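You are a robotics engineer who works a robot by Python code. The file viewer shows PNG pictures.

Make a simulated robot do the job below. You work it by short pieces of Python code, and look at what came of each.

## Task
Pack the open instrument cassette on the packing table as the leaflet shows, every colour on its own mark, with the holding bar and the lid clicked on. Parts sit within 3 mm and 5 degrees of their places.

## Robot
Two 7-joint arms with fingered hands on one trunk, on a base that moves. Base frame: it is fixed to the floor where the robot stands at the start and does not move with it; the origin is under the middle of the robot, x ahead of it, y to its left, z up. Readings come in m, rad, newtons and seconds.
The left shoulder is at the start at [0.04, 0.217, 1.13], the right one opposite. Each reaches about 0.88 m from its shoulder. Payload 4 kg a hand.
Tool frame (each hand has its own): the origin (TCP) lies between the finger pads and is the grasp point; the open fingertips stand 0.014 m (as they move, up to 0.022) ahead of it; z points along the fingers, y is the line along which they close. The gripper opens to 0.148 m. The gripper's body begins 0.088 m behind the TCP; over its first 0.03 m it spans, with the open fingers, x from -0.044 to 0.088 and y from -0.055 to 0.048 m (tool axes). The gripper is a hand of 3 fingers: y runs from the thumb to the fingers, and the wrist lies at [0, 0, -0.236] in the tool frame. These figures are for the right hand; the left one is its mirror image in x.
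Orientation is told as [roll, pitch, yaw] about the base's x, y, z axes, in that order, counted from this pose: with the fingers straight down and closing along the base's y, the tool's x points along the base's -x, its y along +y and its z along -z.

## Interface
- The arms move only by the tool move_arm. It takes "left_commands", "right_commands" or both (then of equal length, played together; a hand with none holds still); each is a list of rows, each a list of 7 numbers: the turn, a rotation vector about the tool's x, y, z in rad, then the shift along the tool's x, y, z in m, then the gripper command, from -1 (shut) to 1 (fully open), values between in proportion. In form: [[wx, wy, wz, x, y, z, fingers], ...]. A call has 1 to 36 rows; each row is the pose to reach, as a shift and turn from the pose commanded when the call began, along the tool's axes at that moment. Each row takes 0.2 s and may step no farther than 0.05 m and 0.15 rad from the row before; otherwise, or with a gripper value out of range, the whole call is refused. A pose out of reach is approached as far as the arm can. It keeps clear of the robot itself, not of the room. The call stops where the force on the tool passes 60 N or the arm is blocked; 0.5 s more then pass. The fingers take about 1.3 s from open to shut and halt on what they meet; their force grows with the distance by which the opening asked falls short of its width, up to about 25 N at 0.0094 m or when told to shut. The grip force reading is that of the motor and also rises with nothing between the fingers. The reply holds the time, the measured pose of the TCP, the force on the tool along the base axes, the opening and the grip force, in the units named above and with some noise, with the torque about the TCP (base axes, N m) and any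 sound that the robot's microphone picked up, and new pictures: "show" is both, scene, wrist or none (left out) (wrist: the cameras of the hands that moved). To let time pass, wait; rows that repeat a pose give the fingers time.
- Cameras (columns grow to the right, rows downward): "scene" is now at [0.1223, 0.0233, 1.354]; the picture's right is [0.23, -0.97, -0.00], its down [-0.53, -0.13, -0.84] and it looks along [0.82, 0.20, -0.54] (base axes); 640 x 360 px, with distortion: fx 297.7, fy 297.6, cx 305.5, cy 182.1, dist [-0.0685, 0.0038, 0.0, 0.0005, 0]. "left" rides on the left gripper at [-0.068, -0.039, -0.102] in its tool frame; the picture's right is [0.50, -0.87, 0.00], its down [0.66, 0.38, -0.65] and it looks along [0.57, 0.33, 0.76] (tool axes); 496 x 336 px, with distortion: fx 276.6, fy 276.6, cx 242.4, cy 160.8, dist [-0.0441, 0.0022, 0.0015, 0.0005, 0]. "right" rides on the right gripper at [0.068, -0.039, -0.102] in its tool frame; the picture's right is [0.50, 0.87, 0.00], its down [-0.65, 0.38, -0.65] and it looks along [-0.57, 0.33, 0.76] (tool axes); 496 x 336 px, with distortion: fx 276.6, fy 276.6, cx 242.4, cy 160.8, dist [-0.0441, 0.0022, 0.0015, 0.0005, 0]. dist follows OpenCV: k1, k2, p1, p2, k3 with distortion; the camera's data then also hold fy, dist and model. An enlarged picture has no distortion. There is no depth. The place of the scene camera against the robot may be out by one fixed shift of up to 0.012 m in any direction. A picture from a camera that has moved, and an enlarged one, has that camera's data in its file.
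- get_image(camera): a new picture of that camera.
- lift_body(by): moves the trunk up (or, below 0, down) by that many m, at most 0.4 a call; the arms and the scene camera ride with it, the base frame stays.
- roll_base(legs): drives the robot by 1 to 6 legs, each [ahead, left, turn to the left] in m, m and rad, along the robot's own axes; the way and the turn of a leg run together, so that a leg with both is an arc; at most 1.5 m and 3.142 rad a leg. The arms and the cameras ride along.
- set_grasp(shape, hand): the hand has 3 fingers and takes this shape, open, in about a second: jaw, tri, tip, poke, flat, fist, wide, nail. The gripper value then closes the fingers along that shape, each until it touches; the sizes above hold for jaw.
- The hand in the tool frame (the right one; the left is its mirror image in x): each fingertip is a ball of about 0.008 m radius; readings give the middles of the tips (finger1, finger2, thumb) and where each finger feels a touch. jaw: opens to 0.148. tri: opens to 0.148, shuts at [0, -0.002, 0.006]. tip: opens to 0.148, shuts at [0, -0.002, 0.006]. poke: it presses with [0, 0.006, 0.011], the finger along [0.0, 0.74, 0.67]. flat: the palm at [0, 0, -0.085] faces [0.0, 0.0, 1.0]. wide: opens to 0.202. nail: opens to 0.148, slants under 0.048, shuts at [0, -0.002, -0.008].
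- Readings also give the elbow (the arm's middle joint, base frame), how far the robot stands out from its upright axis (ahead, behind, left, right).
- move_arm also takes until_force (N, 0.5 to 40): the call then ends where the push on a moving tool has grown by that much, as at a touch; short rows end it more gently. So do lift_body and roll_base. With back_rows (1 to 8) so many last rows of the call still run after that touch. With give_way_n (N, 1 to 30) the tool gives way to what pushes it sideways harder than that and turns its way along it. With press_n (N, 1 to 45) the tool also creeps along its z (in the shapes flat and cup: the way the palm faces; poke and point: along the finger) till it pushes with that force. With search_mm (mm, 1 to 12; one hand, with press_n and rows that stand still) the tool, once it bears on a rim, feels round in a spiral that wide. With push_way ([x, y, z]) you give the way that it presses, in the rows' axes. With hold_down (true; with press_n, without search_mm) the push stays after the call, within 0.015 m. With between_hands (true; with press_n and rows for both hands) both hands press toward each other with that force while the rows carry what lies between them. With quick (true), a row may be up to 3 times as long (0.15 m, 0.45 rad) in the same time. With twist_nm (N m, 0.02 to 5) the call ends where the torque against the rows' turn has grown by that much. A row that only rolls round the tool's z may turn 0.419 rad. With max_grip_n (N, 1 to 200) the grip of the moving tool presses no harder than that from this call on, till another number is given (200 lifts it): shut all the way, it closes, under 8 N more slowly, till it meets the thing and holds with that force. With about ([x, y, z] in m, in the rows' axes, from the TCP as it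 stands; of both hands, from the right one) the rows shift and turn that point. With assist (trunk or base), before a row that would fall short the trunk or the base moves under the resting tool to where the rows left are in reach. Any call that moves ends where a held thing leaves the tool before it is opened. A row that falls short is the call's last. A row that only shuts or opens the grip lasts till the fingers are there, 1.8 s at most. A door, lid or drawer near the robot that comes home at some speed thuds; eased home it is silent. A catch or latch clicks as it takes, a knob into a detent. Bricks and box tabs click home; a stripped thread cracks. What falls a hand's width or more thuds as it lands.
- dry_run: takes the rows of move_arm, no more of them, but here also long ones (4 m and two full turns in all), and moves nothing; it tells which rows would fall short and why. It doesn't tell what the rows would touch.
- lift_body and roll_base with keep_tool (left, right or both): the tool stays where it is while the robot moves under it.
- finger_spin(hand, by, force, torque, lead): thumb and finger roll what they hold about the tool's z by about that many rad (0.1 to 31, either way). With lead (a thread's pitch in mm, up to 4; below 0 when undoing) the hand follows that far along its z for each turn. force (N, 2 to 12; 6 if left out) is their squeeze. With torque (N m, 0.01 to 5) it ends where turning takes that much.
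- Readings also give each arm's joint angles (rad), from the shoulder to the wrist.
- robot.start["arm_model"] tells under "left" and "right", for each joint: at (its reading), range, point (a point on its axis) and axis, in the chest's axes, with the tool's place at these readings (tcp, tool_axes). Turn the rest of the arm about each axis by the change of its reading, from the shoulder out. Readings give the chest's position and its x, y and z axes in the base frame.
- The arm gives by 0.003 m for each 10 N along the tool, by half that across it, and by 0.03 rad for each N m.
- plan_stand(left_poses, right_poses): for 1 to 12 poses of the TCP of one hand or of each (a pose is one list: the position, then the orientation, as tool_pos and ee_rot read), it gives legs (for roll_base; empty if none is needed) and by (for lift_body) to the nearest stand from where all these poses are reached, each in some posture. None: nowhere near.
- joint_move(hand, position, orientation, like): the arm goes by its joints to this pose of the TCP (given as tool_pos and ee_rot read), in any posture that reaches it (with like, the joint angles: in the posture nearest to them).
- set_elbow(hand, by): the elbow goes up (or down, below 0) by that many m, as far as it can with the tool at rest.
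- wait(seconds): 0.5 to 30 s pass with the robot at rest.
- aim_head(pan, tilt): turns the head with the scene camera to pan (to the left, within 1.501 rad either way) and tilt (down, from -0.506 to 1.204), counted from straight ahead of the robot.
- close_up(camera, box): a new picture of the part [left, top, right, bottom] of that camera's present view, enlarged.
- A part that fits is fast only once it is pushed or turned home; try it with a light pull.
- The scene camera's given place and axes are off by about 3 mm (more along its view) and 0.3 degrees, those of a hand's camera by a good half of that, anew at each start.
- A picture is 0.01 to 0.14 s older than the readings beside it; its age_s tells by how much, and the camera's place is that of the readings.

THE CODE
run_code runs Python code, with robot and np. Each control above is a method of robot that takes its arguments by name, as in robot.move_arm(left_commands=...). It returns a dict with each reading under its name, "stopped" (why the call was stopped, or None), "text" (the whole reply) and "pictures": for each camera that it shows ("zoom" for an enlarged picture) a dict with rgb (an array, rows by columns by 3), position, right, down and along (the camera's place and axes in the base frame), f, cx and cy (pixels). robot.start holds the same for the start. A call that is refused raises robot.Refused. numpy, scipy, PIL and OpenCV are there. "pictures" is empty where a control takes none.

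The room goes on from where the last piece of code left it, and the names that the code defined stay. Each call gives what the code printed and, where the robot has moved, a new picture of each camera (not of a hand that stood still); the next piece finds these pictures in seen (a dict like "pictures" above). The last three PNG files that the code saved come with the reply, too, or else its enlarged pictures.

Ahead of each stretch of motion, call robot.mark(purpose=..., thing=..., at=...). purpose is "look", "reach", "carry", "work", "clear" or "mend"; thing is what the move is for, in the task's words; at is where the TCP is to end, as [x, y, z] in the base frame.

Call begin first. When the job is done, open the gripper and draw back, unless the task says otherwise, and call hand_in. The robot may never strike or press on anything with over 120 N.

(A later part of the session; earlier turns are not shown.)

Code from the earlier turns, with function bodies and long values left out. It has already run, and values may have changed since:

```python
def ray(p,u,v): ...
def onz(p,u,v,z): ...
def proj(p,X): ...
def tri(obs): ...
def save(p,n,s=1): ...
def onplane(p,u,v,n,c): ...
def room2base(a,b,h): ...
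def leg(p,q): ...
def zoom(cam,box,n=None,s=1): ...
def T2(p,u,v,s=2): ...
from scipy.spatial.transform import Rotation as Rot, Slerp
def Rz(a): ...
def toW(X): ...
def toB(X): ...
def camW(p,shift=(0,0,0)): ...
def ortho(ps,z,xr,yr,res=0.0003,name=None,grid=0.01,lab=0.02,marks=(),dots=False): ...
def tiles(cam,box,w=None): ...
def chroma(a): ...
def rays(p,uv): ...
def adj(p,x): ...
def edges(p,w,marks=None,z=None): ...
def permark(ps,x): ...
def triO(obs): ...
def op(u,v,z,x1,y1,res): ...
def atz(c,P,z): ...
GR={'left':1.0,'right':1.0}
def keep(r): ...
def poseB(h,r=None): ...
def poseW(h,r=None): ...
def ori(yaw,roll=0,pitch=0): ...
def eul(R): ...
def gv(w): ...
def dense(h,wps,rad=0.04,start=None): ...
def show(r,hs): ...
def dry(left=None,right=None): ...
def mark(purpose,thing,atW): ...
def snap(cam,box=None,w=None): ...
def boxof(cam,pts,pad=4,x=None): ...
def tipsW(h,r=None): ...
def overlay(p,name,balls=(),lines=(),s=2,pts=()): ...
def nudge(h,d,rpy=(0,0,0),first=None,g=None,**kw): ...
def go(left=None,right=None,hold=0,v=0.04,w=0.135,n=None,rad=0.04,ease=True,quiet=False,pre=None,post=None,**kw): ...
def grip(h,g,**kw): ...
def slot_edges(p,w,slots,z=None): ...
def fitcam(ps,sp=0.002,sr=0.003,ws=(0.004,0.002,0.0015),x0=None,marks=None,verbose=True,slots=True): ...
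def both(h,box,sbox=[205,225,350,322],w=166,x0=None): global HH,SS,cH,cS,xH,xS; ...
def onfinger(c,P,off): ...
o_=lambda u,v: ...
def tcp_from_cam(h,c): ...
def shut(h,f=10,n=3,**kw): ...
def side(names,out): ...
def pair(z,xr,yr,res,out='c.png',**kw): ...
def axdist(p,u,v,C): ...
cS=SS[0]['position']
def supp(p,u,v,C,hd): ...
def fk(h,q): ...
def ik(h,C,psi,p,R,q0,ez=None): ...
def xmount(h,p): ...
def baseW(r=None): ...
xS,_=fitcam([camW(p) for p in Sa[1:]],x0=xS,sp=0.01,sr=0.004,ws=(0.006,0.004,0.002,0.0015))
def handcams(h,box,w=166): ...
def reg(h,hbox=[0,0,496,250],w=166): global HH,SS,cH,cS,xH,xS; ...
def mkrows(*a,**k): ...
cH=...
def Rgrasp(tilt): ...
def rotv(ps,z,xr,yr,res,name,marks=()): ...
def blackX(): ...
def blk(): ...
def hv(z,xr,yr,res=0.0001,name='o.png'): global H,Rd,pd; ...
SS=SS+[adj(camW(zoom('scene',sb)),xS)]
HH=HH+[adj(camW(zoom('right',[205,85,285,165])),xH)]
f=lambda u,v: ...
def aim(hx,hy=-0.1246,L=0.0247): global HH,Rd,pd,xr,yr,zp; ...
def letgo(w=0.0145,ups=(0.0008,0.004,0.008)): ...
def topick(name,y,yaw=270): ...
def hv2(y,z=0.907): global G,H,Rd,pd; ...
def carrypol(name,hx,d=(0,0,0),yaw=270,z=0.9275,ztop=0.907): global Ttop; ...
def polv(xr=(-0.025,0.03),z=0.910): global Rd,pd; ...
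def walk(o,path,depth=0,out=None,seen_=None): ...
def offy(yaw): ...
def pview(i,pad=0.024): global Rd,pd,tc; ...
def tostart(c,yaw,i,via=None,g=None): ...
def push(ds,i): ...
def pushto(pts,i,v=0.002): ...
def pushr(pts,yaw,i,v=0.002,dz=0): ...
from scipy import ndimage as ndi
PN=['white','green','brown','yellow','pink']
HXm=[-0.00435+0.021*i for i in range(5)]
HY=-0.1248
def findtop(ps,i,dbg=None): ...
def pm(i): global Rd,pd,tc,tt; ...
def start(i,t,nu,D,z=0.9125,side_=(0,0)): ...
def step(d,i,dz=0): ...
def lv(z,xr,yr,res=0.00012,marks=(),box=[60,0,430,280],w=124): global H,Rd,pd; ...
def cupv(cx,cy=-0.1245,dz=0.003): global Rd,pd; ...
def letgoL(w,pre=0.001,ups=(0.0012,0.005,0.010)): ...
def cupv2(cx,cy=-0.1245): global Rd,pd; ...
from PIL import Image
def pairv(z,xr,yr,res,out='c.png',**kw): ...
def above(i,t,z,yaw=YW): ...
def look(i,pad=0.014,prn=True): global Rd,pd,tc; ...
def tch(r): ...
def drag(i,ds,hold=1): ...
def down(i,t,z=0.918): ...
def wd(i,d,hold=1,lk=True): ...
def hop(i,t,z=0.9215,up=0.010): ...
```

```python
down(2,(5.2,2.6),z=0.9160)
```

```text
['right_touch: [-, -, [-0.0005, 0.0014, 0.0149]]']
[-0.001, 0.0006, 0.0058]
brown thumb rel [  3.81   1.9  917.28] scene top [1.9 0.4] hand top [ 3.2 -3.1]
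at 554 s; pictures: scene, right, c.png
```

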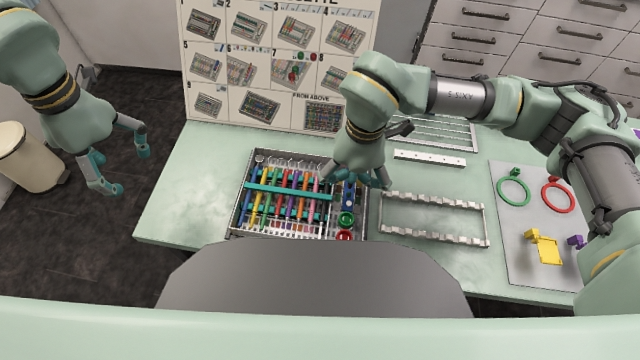

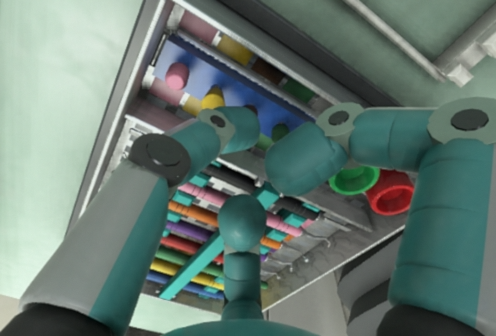

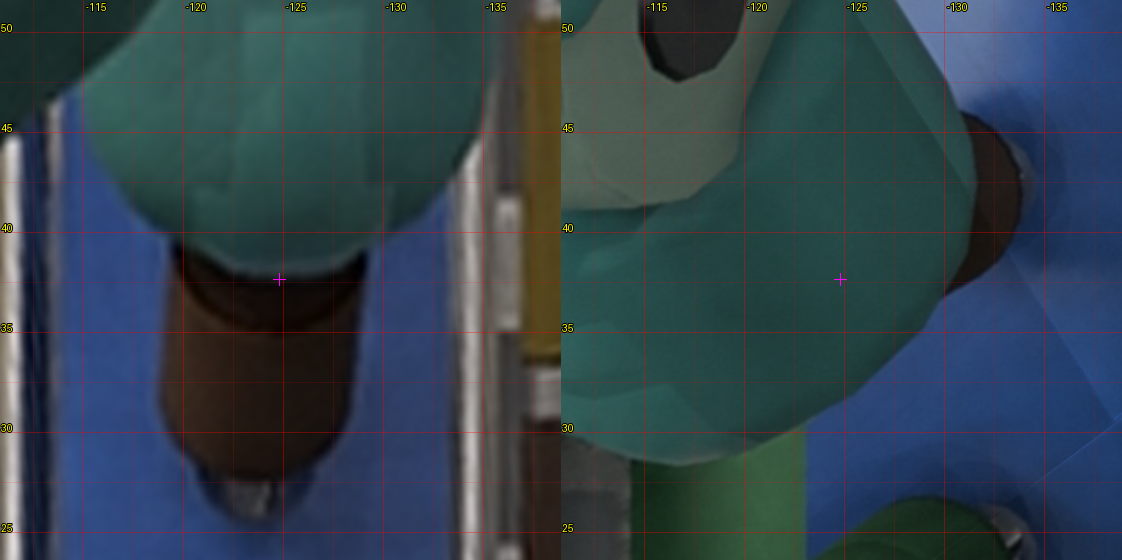

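```python
drag(2,[(-3.9,0.0)])
```

```text
['right_touch: [-, -, [0.0014, 0.0006, 0.0149]]']
[-0.0001, 0.0006, 0.0064]
brown thumb rel [  0.88   1.93 917.56] scene top [-0.8  0.4] hand top [ 1.6 -3.2]
at 555 s; pictures: scene, c.png
```

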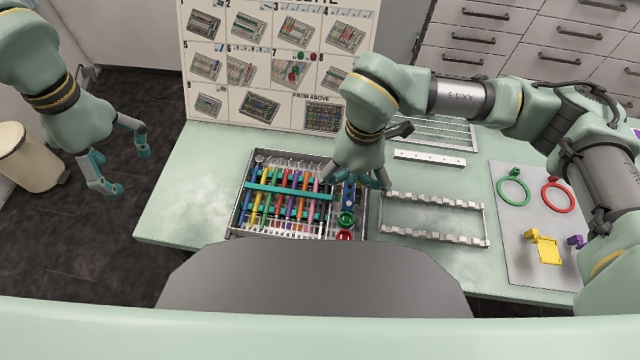

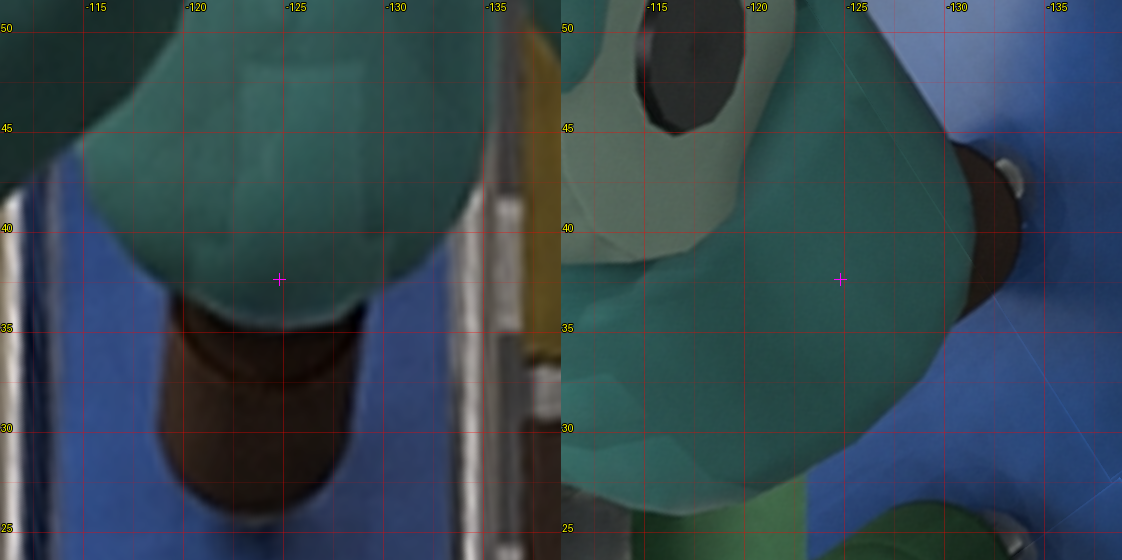

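```python
drag(2,[(-0.8,0.0)])
```

```text
['right_touch: [-, -, [0.0016, 0.0013, 0.0151]]']
[-0.0001, 0.0006, 0.0064]
brown thumb rel [ -0.2    1.85 917.97] scene top [-1.2  0.4] hand top [ 3.1 -3.2]
at 556 s; pictures: scene, c.png
```

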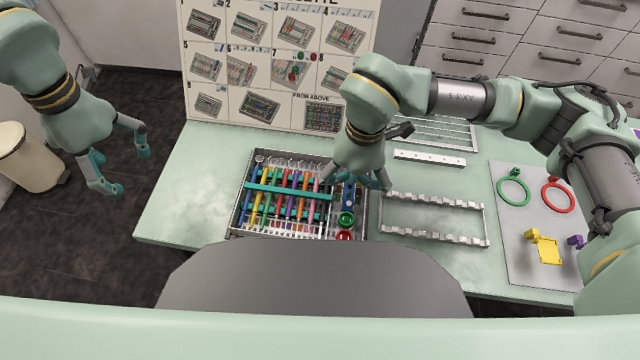

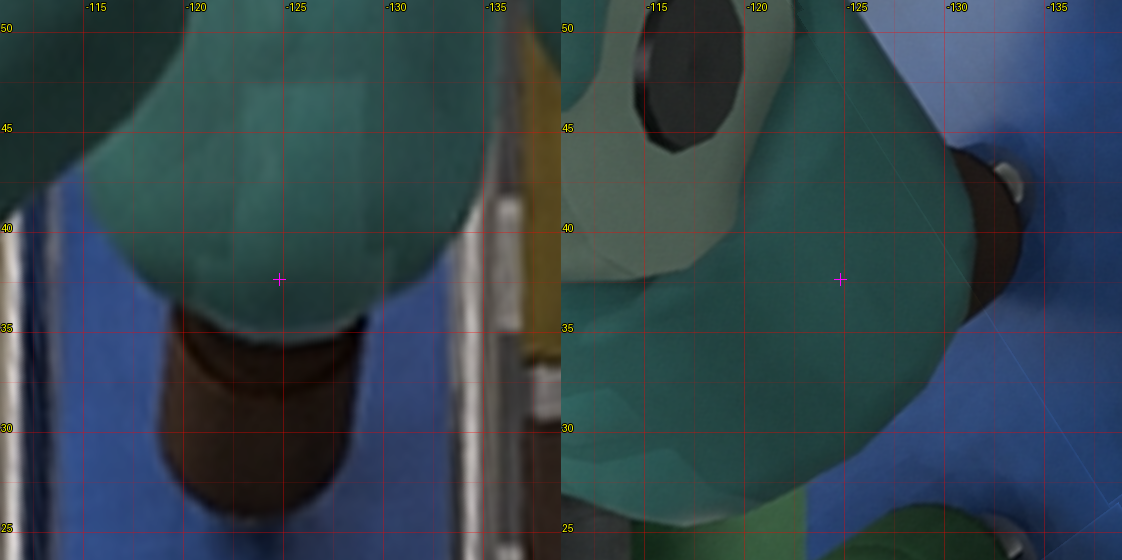

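```python
def blockx():
    im=ortho(SS,0.910,(-0.030,-0.016),(-0.132,-0.128),0.00005).astype(float);pr=(im[...,2]).mean(1);xs=-16-0.05*(np.arange(len(pr))+.5)
    g=np.gradient(ndi.gaussian_filter1d(pr,3));k=g[:200].argmin();print('block near top edge at',round(xs[k],2))
blockx()
ortho(SS,0.910,(-0.030,0.045),(-0.140,-0.108),0.00007,'c.png',marks=[(x,HY) for x in HXm],grid=0.0025,lab=0.005)
```

```text
block near top edge at -22.78
at 556 s; pictures: c.png
```

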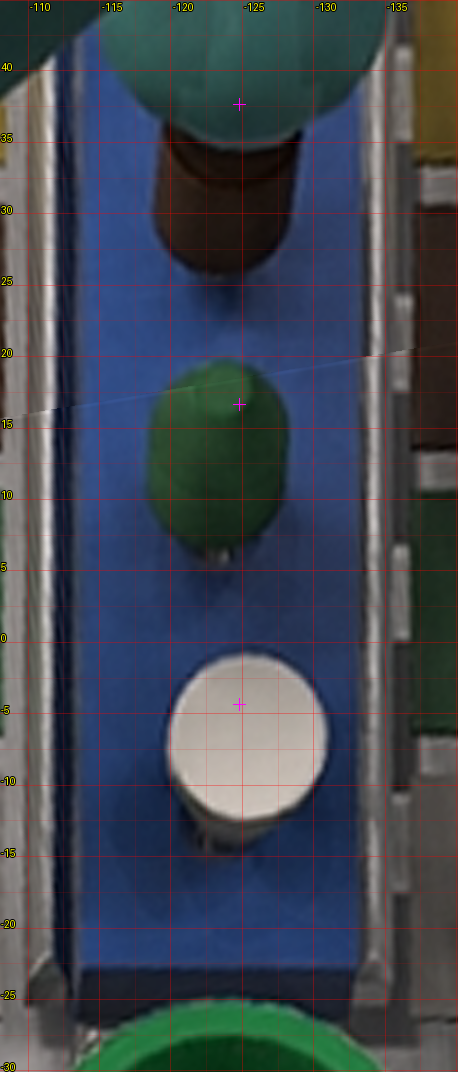

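```python
drag(2,[(-0.6,0.0)]);blockx()
```

```text
['right_touch: [-, -, [0.0002, 0.0011, 0.0148]]']
[-0.0001, 0.0006, 0.0064]
brown thumb rel [ -0.66   1.73 917.89] scene top [-1.7  0.4] hand top [ 2.6 -3.2]
block near top edge at -22.78
at 557 s; pictures: scene, c.png
```

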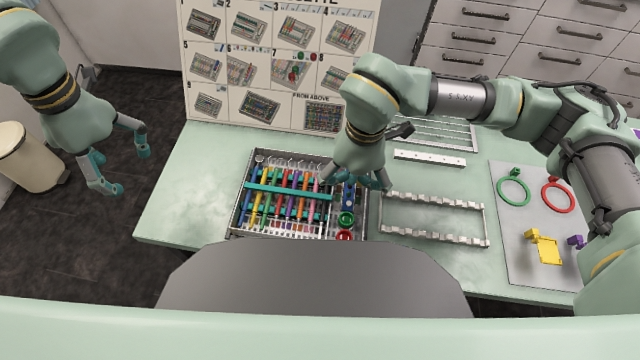

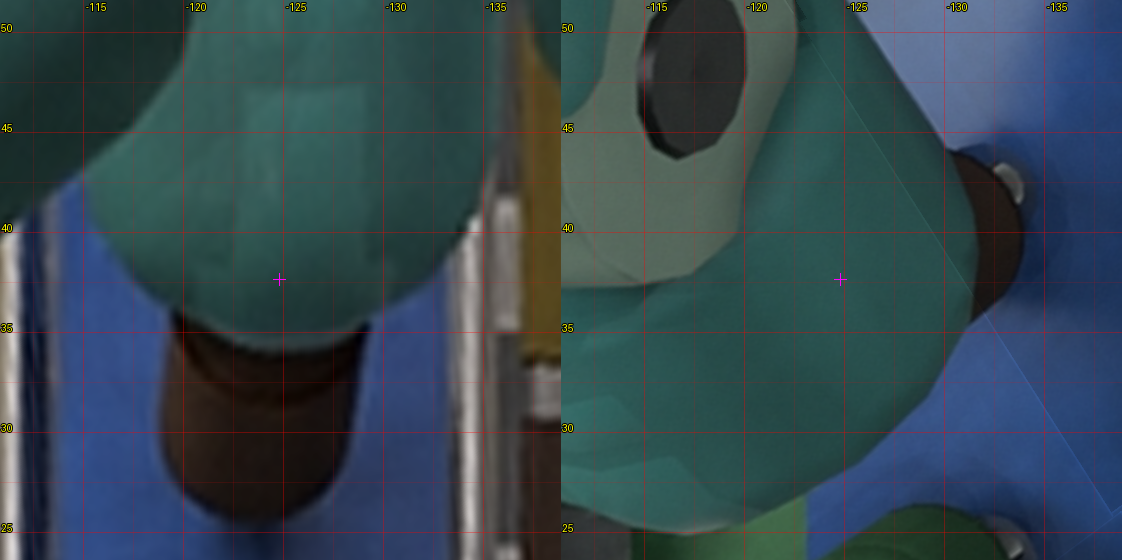

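```python
hop(0,(-5.6,1.2))
look(2)
print(np.round((tc-np.r_[HXm[0],HY,0])*1e3,2),[ (PN[i],findtop(HH,i)) for i in (1,2,3,4)])
```

```text
[]
brown thumb rel [-47.75   0.53 918.37] scene top [-3.2 -2. ] hand top [-1.2  0.8]
[ -5.75   0.53 918.37] [('green', (array([0.7, 1.7]), 77.76)), ('brown', (array([-1.2,  0.8]), 55.7)), ('yellow', (array([-0.2,  0.7]), 54.77)), ('pink', (array([-1.2, -0.3]), 45.06))]
at 559 s; pictures: scene, right, c.png
```

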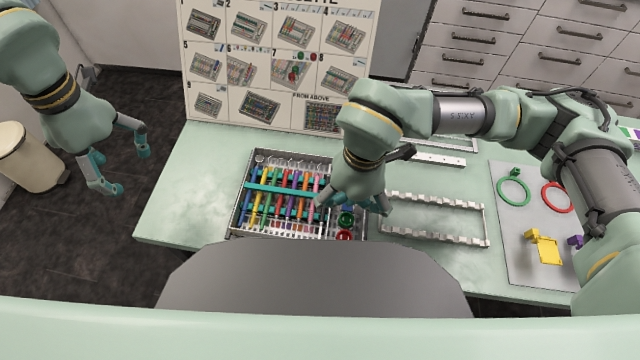

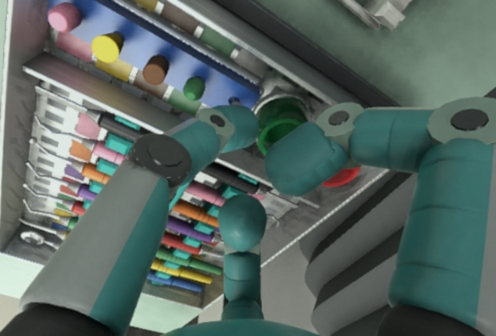

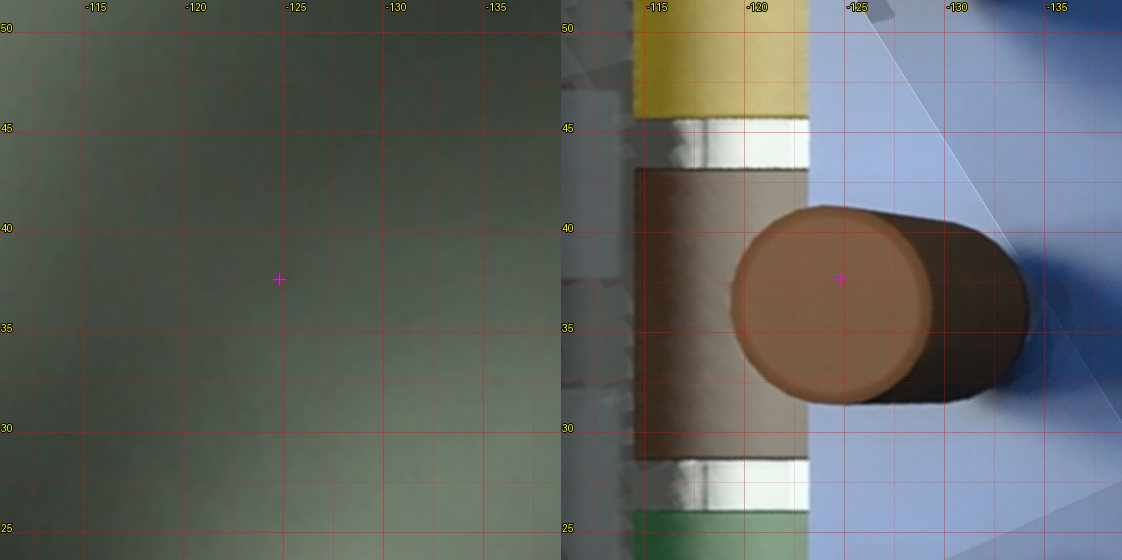

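```python
drag(0,[(0,0.3,-1.6)])
```

```text
['right_touch: [-, -, [0.0012, 0.0003, 0.0145]]']
[-0.0001, 0.0006, 0.0064]
white thumb rel [ -6.4   1.5 917.4] scene top [-3.2  3.2] hand top [ 1.5 -2.2]
at 560 s; pictures: scene, c.png
```

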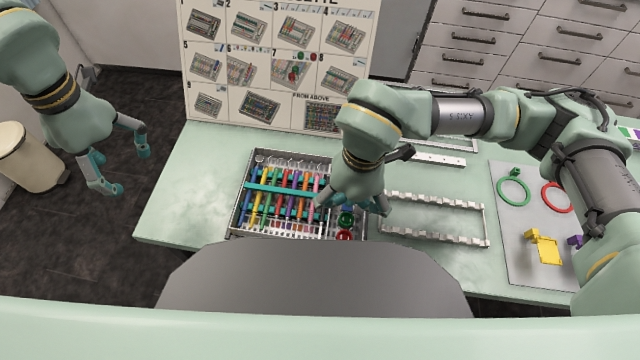

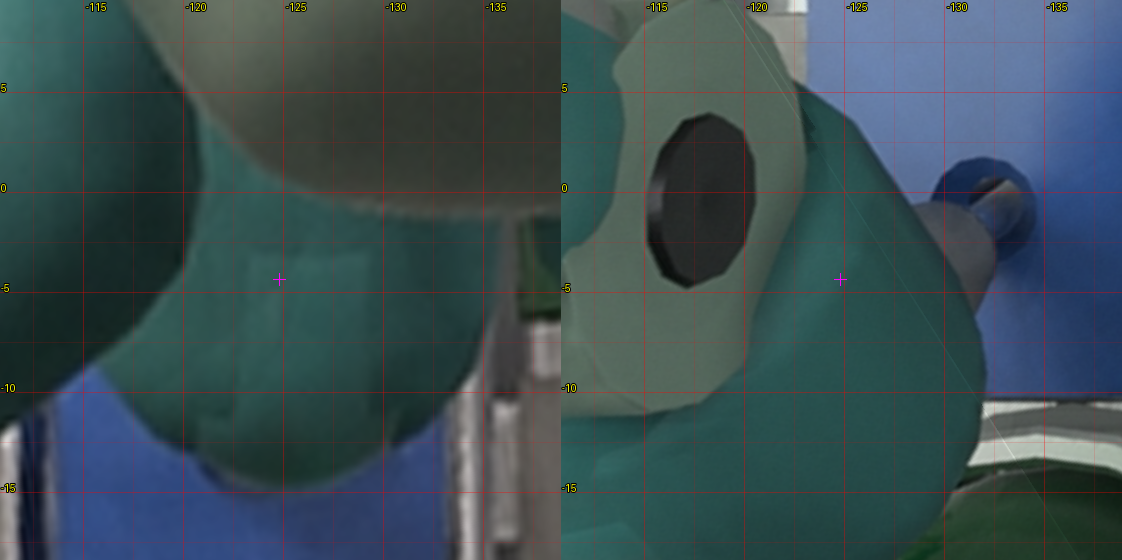

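```python
drag(0,[(4.0,0.0)])
```

```text
[]
[-0.0001, 0.0006, 0.0064]
white thumb rel [ -1.82   1.25 918.13] scene top [-3.2 -1. ] hand top [-2.9 -3.1]
at 561 s; pictures: scene, right, c.png
```

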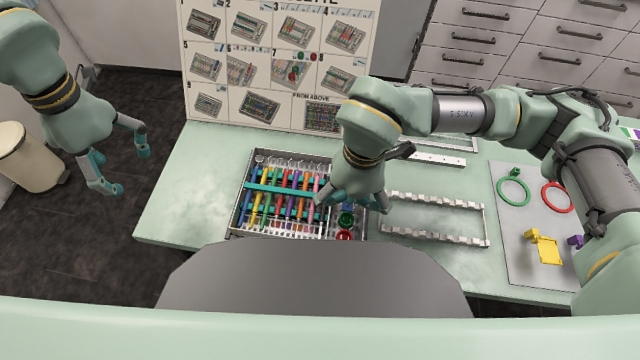

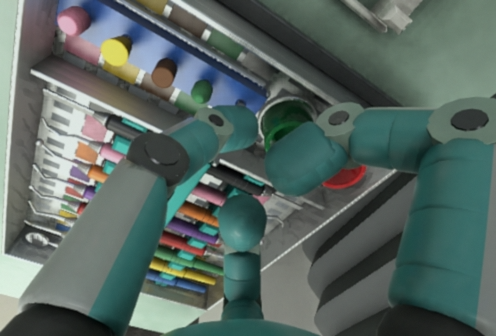

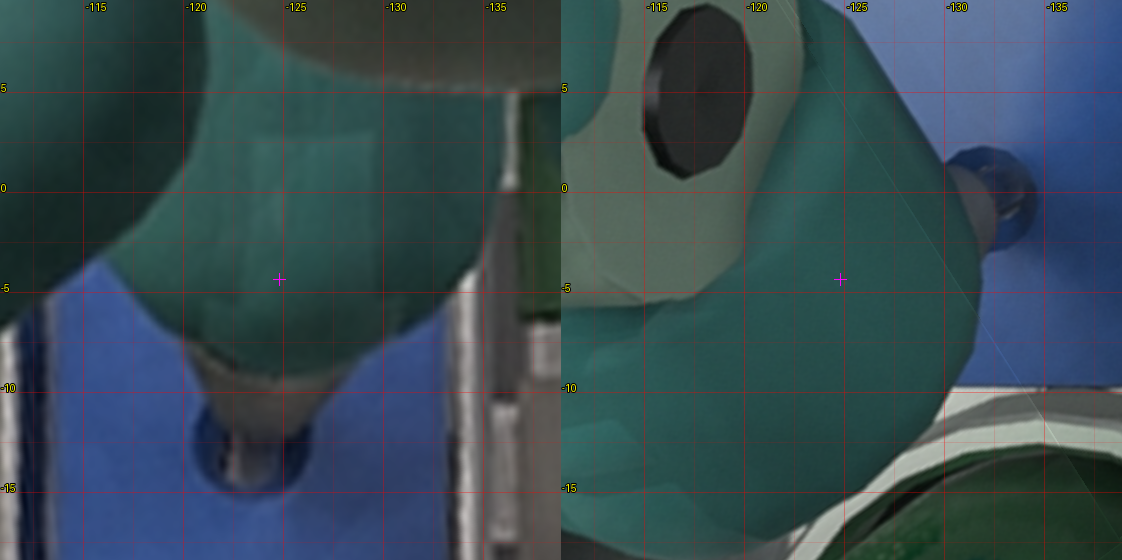

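```python
p0,R0=poseW('right')
pre=np.array([0.287,-0.288,1.0])
wp=[(p0+[0,0,0.03],R0,None),(np.array([0.06,-0.25,0.99]),ori(90),None),(pre,ori(89.3),None)]
x=dry(right=wp)
if 'every row' in x['text']:
    mark('reach','lid',[0.287,-0.288,0.903])
    r=go(right=wp,v=0.04,rad=0.02)
    reg(None);blockx()
    for i in range(5): print(PN[i],findtop(SS,i,'u%d.png'%i))
    side(['u%d.png'%i for i in range(5)],'c.png')
    zoom('scene',boxof('scene',[[x,y,0.9] for x in(-0.02,0.095) for y in(-0.1,-0.15)],pad=3),'z.png',2)
```

```text
12 every row is in reach
right fingertips at the last pose, as now bent (base frame): [[0.634, 0.606, 1.033], [0.623, 0.574, 1.033], [0.619, 0.593, 0.995]]
t 564.0 stopped: None
  right W mm [ 286.9 -288.4  999.8] rpy [ 0.   -0.11 89.43] F [-0.8 -1.1 -0.1] w 0.0 grip 0.0 q [1.531, 0.562, -1.508, 1.087, -2.248, 1.934, 0.045]
    tips [[0.0168, 0.0094, -0.0321], [-0.0171, 0.0081, -0.0312], [-0.0001, 0.0006, 0.0064]]
  | right joints allow a turn about the tool's z of: [3.142, -3.142]
edges 890 inl 831 rms mm 0.128 shift mm [-7.23  3.39 -0.5 ] rot deg [-0.058 -0.02  -0.23 ] bias 0.03
block near top edge at -22.62
white (array([0.4, 0.1]), 68.82)
green (array([1.1, 1.2]), 92.8)
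brown (array([-1.1,  0.1]), 51.91)
yellow (array([0.1, 0.4]), 60.17)
pink (array([-1. , -0.8]), 48.63)
at 564 s; pictures: scene, right, z.png
```

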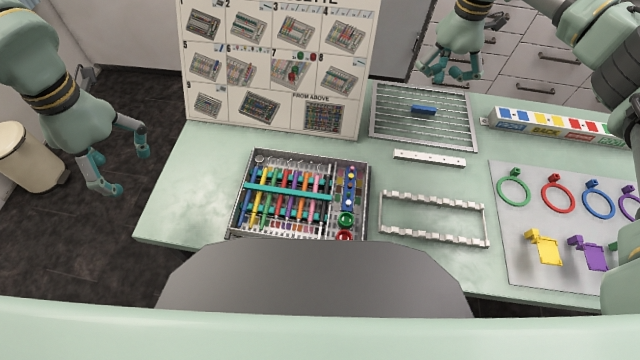

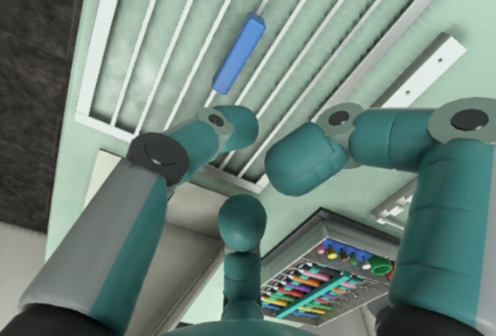

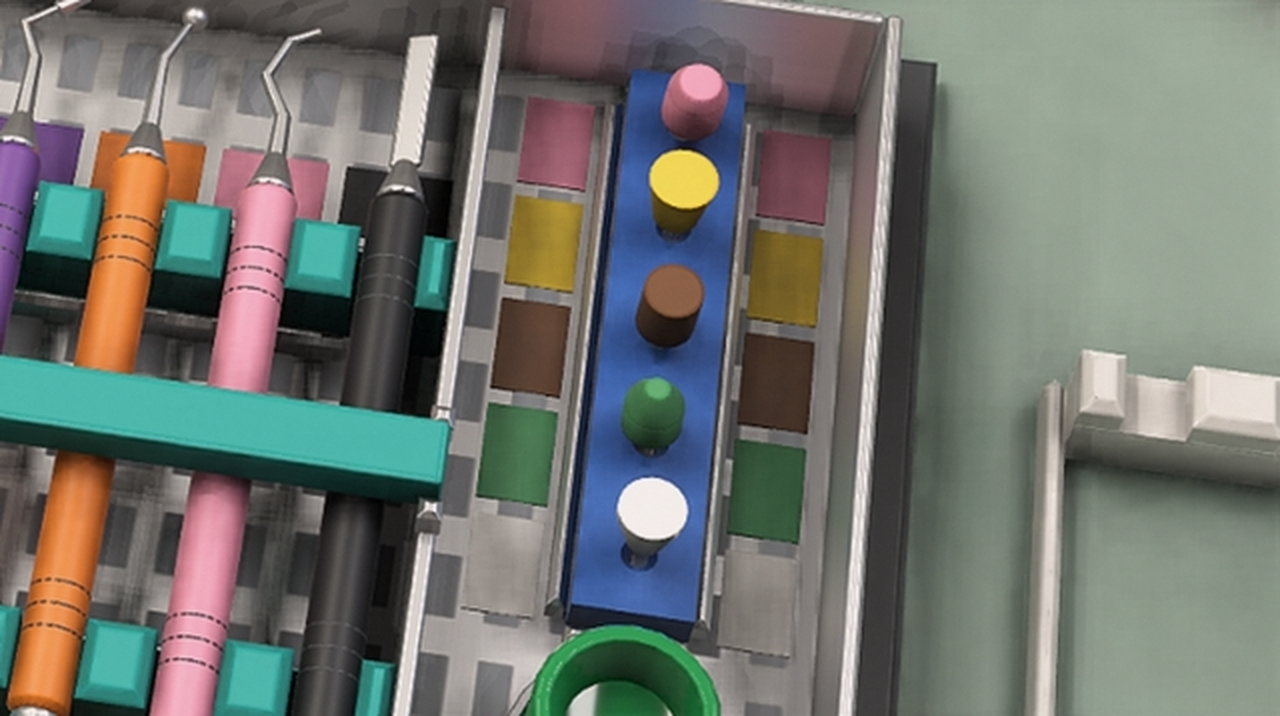

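```python
r=keep(robot.set_grasp(shape='jaw',hand='right'));GR['right']=1.0;show(r,['right'])
HL=handcams('right',[0,0,496,336],w=166);pd,Rd=tcp_from_cam('right',HL[0]);print(np.round(pd*1e3,1),eul(Rd),HL[0]['position'])
reg(None)
SL=[adj(camW(p),xS) for p in snap('scene',boxof('scene',[[x,y,0.89] for x in(0.18,0.40) for y in(-0.15,-0.425)],pad=2))]
ortho(SL,0.887,(0.175,0.405),(-0.43,-0.145),0.0003,'t1.png',grid=0.005,lab=0.02,marks=[pd[:2]])
ortho(HL,0.887,(0.175,0.405),(-0.43,-0.145),0.0003,'t2.png',grid=0.005,lab=0.02,marks=[pd[:2]])
side(['t1.png','t2.png'],'c.png')
```

```text
t 564.9 stopped: None
  right W mm [ 286.9 -288.3  999.6] rpy [-0.06  0.   89.43] F [ 0.2  1.  -0.1] w 0.1479 grip 0.2 q [1.529, 0.564, -1.506, 1.091, -2.25, 1.932, 0.051]
    tips [[0.0708, 0.0401, 0.0074], [-0.0702, 0.0404, 0.0075], [0.0001, -0.0802, 0.0078]]
[ 286.9 -283.7  998. ] [ 0.168  -0.0243 89.3982] [ 0.3255 -0.3522  1.0999]
edges 871 inl 810 rms mm 0.132 shift mm [-7.3   3.11 -0.51] rot deg [-0.037 -0.018 -0.223] bias 0.03
at 565 s; pictures: scene, right, c.png
```

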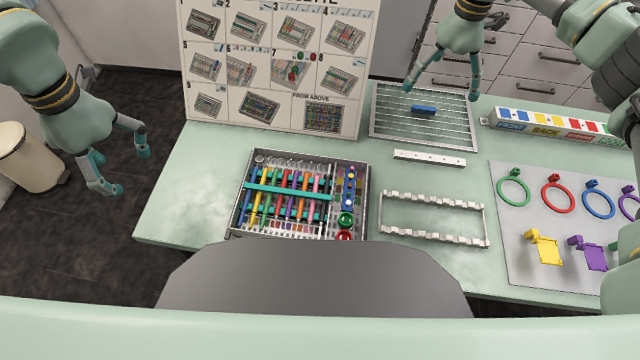

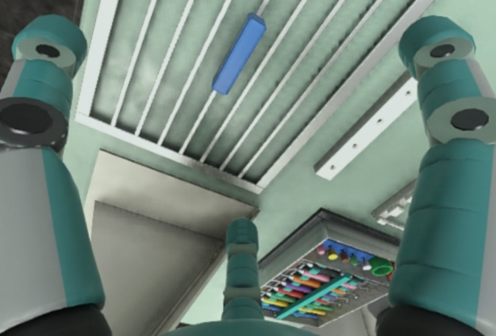

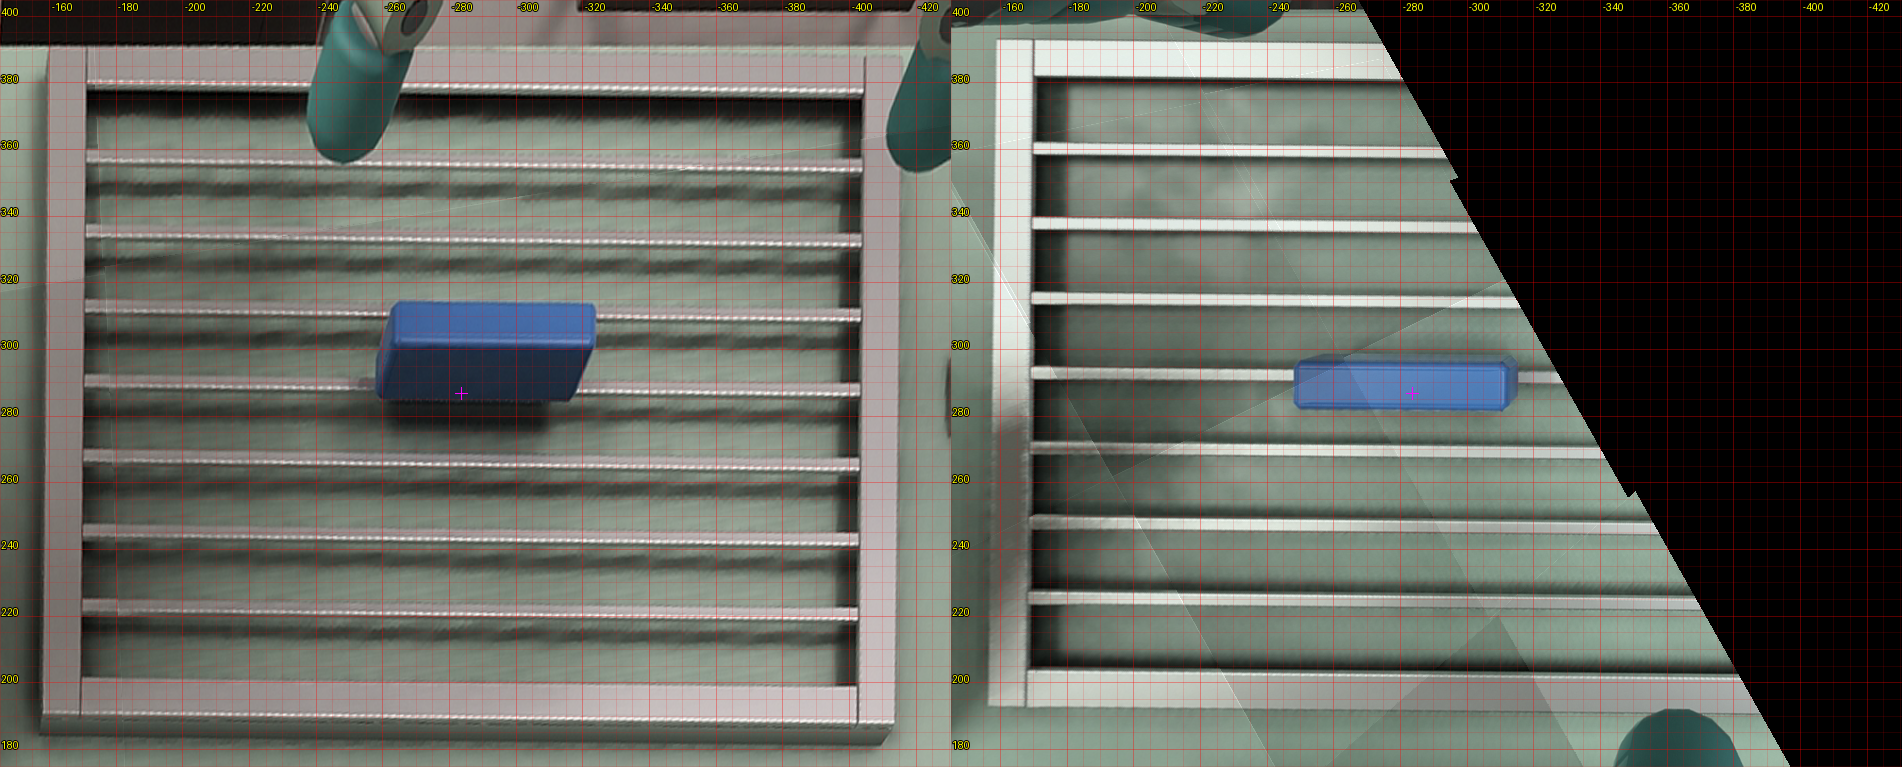

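```python
p0,R0=poseW('right')
d=np.array([0.2843,-0.2835,0.9035])-pd
mark('reach','lid',p0+d)
wp=[(p0+np.r_[d[:2],d[2]+0.03],ori(89.4),gv(0.045)),(p0+d+[0,0,0.008],ori(89.4),gv(0.038)),(p0+d,ori(89.4),gv(0.038))]
r=go(right=wp,v=0.02,rad=0.005,hold=1);tch(r)
HL=handcams('right',[0,0,496,336],w=166);pd,Rd=tcp_from_cam('right',HL[0]);print(np.round(pd*1e3,1),eul(Rd),HL[0]['position'])
ortho(HL,0.904,(0.25,0.335),(-0.33,-0.24),0.00012,'c.png',grid=0.005,lab=0.01,marks=[pd[:2]])
```

```text
t 567.3 stopped: None
  right W mm [ 285.5 -285.2  906.2] rpy [-0.06  0.   89.43] F [ 0.3 -0.  -0.6] w 0.0418 grip 1.0 q [1.344, 0.536, -1.445, 1.047, -2.299, 1.778, 0.105]
    tips [[0.022, 0.0124, 0.0051], [-0.0213, 0.0133, 0.0055], [-0.0007, -0.0299, 0.0045]]
  | right joints allow a turn about the tool's z of: [3.142, -3.142]
[]
[ 283.4 -282.   904.6] [ 0.1311  0.0218 89.3455] [ 0.3219 -0.3504  1.0065]
at 567 s; pictures: scene, right, c.png
```

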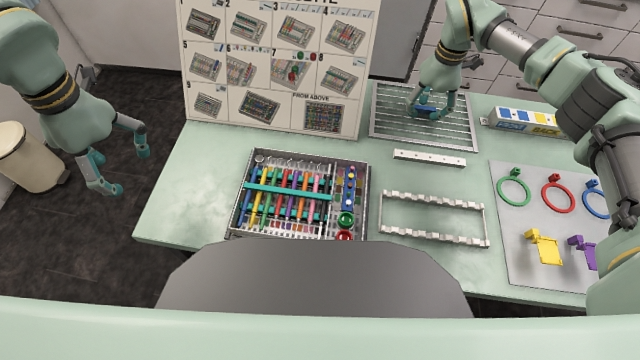

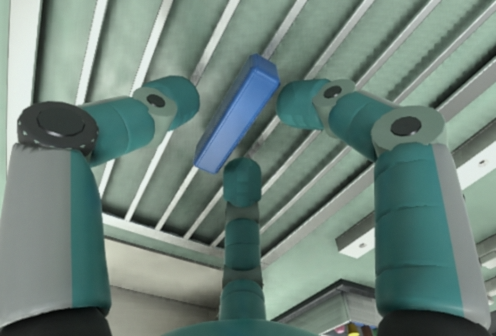

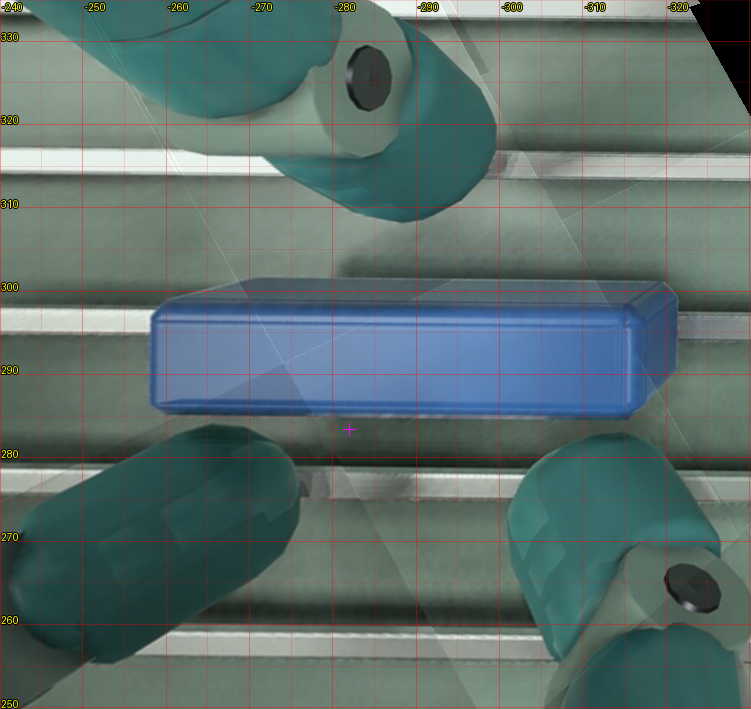

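```python
p0,R0=poseW('right');dd=R0.T@np.array([0.0008,-0.0022,-0.0015])
rows=[[0,0,0,*map(float,dd),gv(0.03)]]+[[0,0,0,*map(float,dd),-1]]*3
r=keep(robot.move_arm(right_commands=rows,max_grip_n=22));GR['right']=-1;show(r,['right'])
HL=handcams('right',[0,0,496,336],w=166);pd,Rd=tcp_from_cam('right',HL[0]);print(np.round(pd*1e3,1),eul(Rd),HL[0]['position'])
ortho(HL,0.887,(0.175,0.405),(-0.43,-0.145),0.00025,'c.png',grid=0.005,lab=0.02,marks=[pd[:2]])
HL0=HL;pd0,Rd0=pd,Rd
```

```text
t 570.1 stopped: None
  right W mm [ 284.9 -287.8  904.6] rpy [-0.06  0.   89.43] F [ 0.6 -0.3  0.3] w 0.0161 grip 21.9 q [1.344, 0.538, -1.445, 1.04, -2.297, 1.777, 0.098]
    tips [[0.008, 0.0061, 0.002], [-0.0033, 0.0064, 0.0039], [-0.0003, -0.0175, 0.0047]]
  | left_mean force: [0.02, -0.07, 0.0]
  | right_mean force: [0.0, -0.19, 0.29]
  | right_touch: [-, [-0.0005, 0.0026, 0.004], [-0.0005, -0.0129, 0.0055]]
  | right joints allow a turn about the tool's z of: [3.142, -3.142]
[ 284.8 -283.   902.9] [ 0.074   0.0079 89.3897] [ 0.3232 -0.3514  1.0049]
at 570 s; pictures: scene, right, c.png
```

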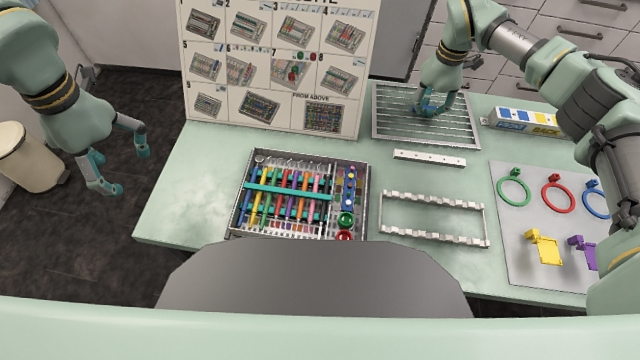

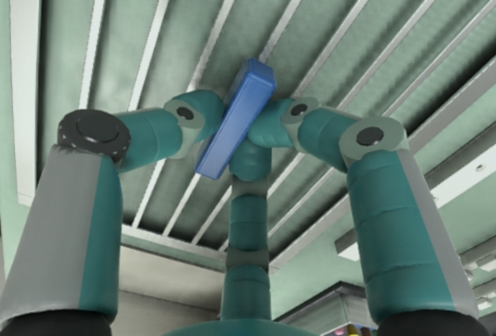

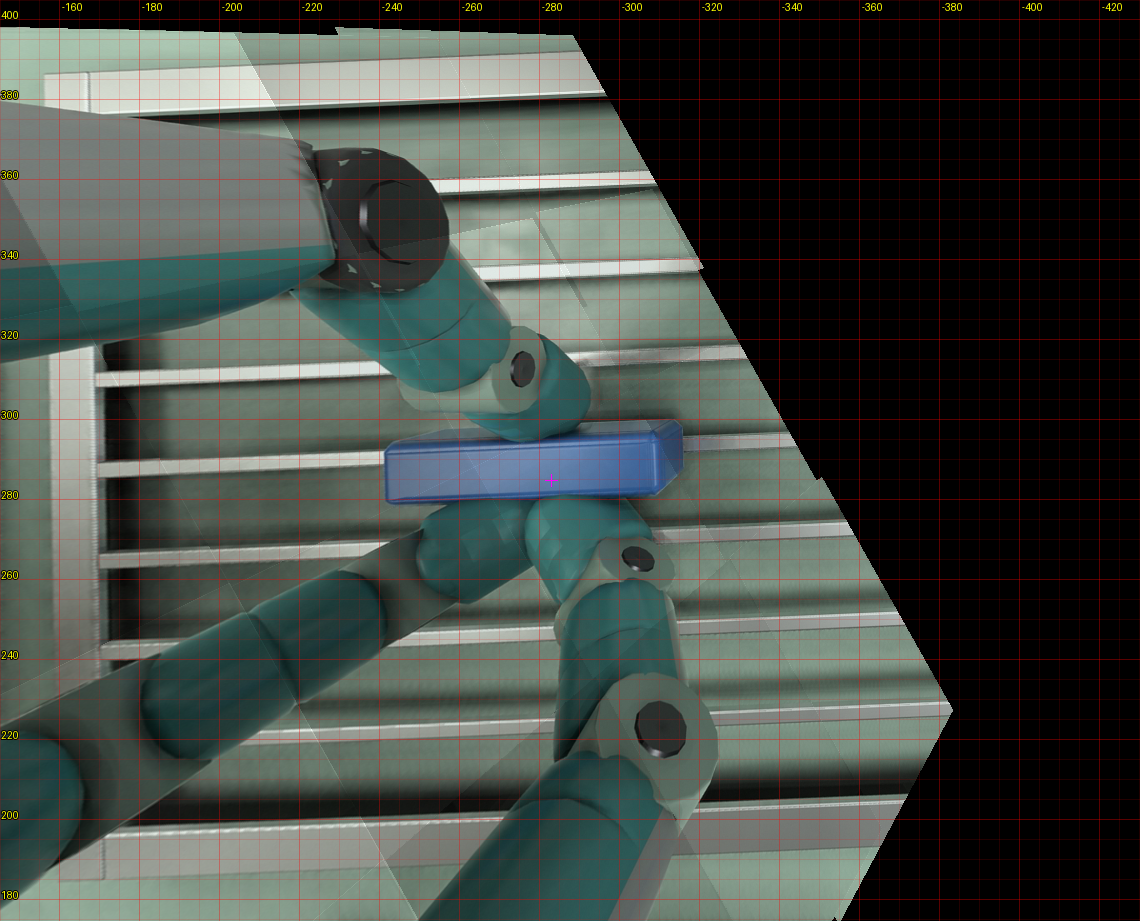

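```python
p0,R0=poseW('right')
tgt=np.array([-0.0067,-0.0334,0.947])
wp=[(p0+[0,0,0.035],R0),(np.array([0.25,-0.29,0.972]),R0),(np.array([0.05,-0.275,0.972]),ori(88)),(np.array([-0.0067,-0.045,0.970]),ori(86.85)),(tgt,ori(86.85))]
x=dry(right=wp)
if 'every row' in x['text']:
    mark('carry','lid',[-0.0067,-0.0334,0.931])
    r=go(right=wp,v=0.026,rad=0.03);tch(r)
    reg('right',hbox=[0,0,496,336],w=166)
    pd,Rd=tcp_from_cam('right',HH[0])
    SL=[adj(camW(p),xS) for p in snap('scene',boxof('scene',[[x,y,0.92] for x in(-0.11,0.11) for y in(0.105,-0.172)],pad=2))]
    zt=pd[2]-0.0159
    ortho(SL,zt,(-0.115,0.115),(-0.178,0.11),0.0003,'t1.png',grid=0.005,lab=0.02,marks=[pd[:2]])
    ortho(HH,zt,(-0.115,0.115),(-0.178,0.11),0.0003,'t2.png',grid=0.005,lab=0.02,marks=[pd[:2]])
    side(['t1.png','t2.png'],'c.png')
```

```text
15 every row is in reach
right fingertips at the last pose, as now bent (base frame): [[0.831, 0.269, 0.946], [0.827, 0.259, 0.944], [0.806, 0.27, 0.943]]
t 575.9 stopped: None
  right W mm [ -6.5 -36.  946.9] rpy [ 0.34  0.06 86.91] F [-0.8  0.4 -2. ] w 0.0152 grip 21.5 q [1.295, 0.199, -1.463, 1.997, -2.538, 2.142, 1.216]
    tips [[0.007, 0.0056, 0.0023], [-0.0033, 0.0064, 0.0039], [-0.0004, -0.018, 0.0057]]
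  | right_touch: [-, -, [0.001, -0.0126, 0.005]]
  | right joints allow a turn about the tool's z of: [2.094, -4.712]
['right_touch: [-, -, [0.001, -0.0126, 0.005]]']
edges 489 inl 424 rms mm 0.141 shift mm [-6.8   2.49 -0.09] rot deg [ 0.025  0.042 -0.2  ] bias -0.00
edges 292 inl 239 rms mm 0.128 shift mm [-1.48  1.83 -2.64] rot deg [0.086 0.272 0.044] bias -0.04
derived tcp [ -7.3 -32.3 945.6] [ 0.46  0.09 87.01] dx [-0.5 -1.3  0.3] cS [-0.2787 -0.0842  1.4283] cH [ 0.0289 -0.1021  1.0474]
at 576 s; pictures: scene, right, c.png
```

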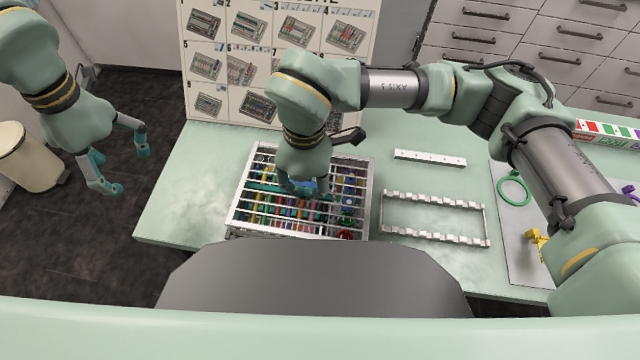

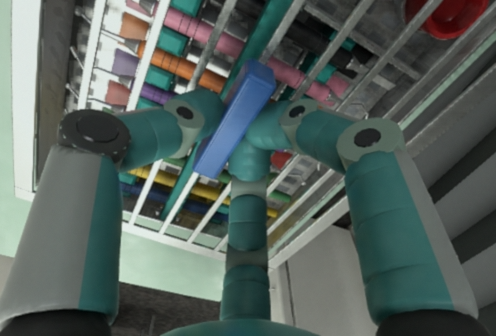

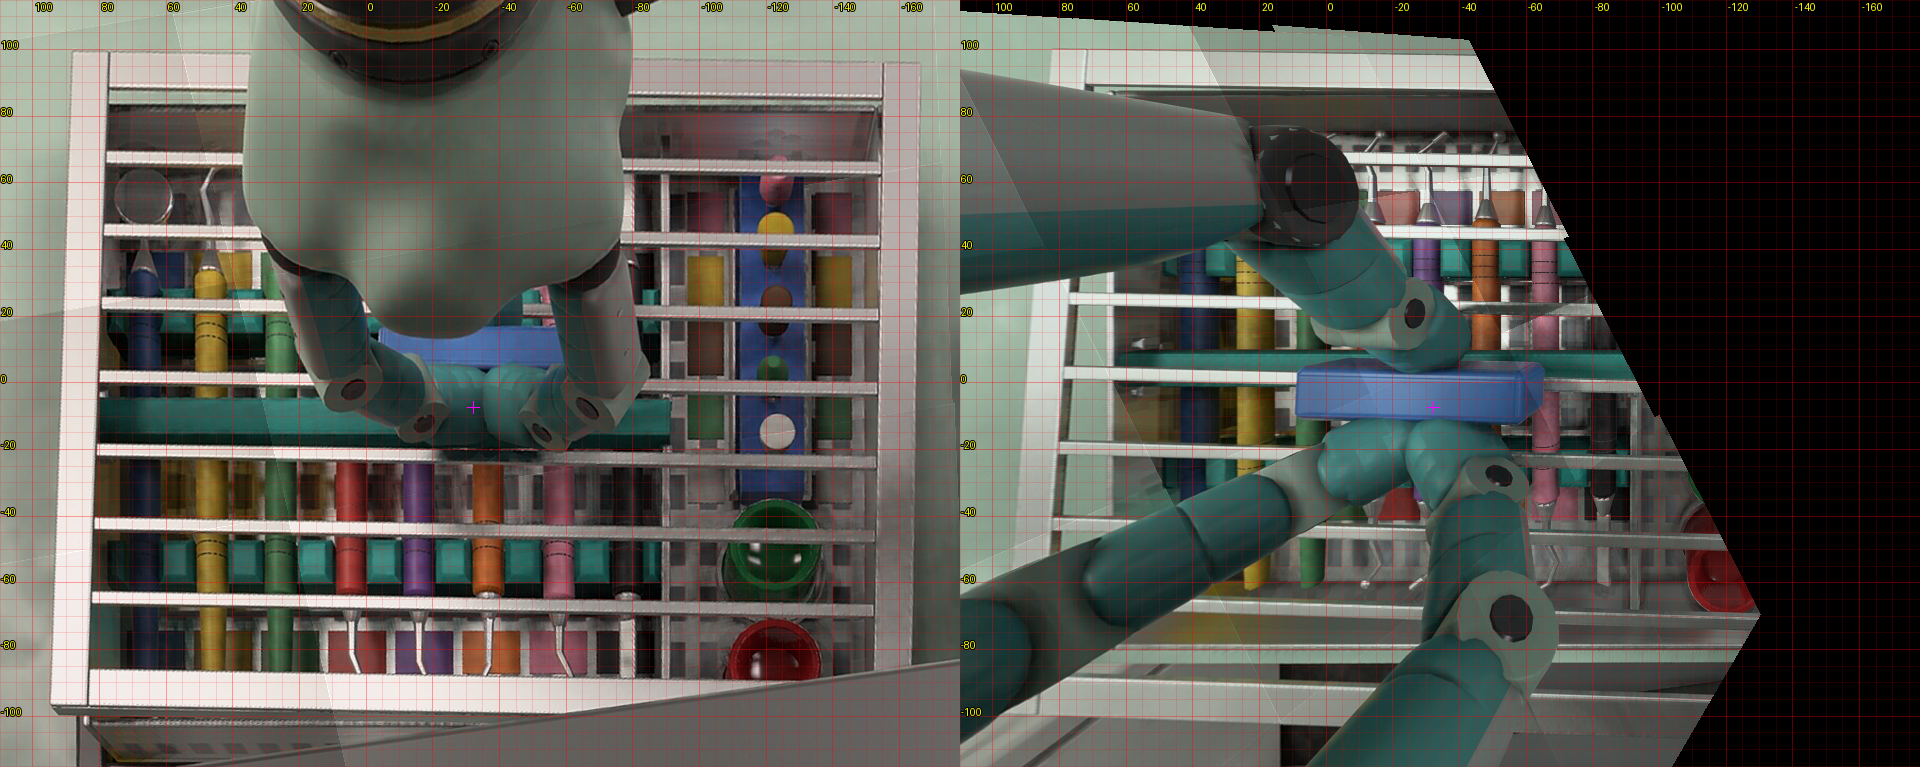

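```python
from scipy.optimize import least_squares
A,B,a_,b_=0.0998,0.1278,0.0890,0.1167
def lidfit(obs,x0):
    def res(x):
        R=Rot.from_euler('xyz',x[3:]).as_matrix();o=[]
        for c,z,m,xy in obs:
            P=x[:3]+R@np.array(m);Q=c+(P-c)*(z-c[2])/(P[2]-c[2]);o+=list((Q[:2]-np.array(xy)*1e-3)*1e3)
        return np.array(o)
    s=least_squares(res,x0,x_scale=[1e-3]*3+[1e-2]*3);print(np.round(s.x[:3]*1e3,1),np.round(np.degrees(s.x[3:]),2),np.round(s.fun,1));return s.x
obs=[(cS,zt,(A,B,0),(99.0,88.3)),(cS,zt,(-A,B,0),(-96.5,94.5)),(cS,zt,(A,-B,0),(95.7,-166.0)),(cS,zt,(-a_,b_,0),(-86.2,83.2)),(cS,zt,(a_,b_,0),(88,77.2)),(cS,zt,(a_,-b_,0),(85.3,-154.8)),
 (cH,zt,(A,B,0),(100,82.2)),(cH,zt,(a_,b_,0),(88.5,72.3)),(cH,zt,(0,b_,0),(2.7,78.8)),(cH,zt,(-a_,b_,0),(-88.5,86.0))]
xl=lidfit(obs,np.r_[0,-0.034,zt,0,0,0])
r=robot.get_image(camera='right');Image.fromarray(r['pictures']['right']['rgb']).resize((992,672),Image.LANCZOS).save('l.png');print(r['text'][:100])
```

```text
[ -0.3 -36.1 930.2] [-0.78  1.94 -1.3 ] [-0.3 -0.5  0.1  0.2 -0.   0.1  0.3  0.   0.2  0.   0.   0.2 -0.5 -0.   0.6  0.2 -0.2  0.1 -0.1 -0.3]
taken
at 576 s; pictures: l.png
```

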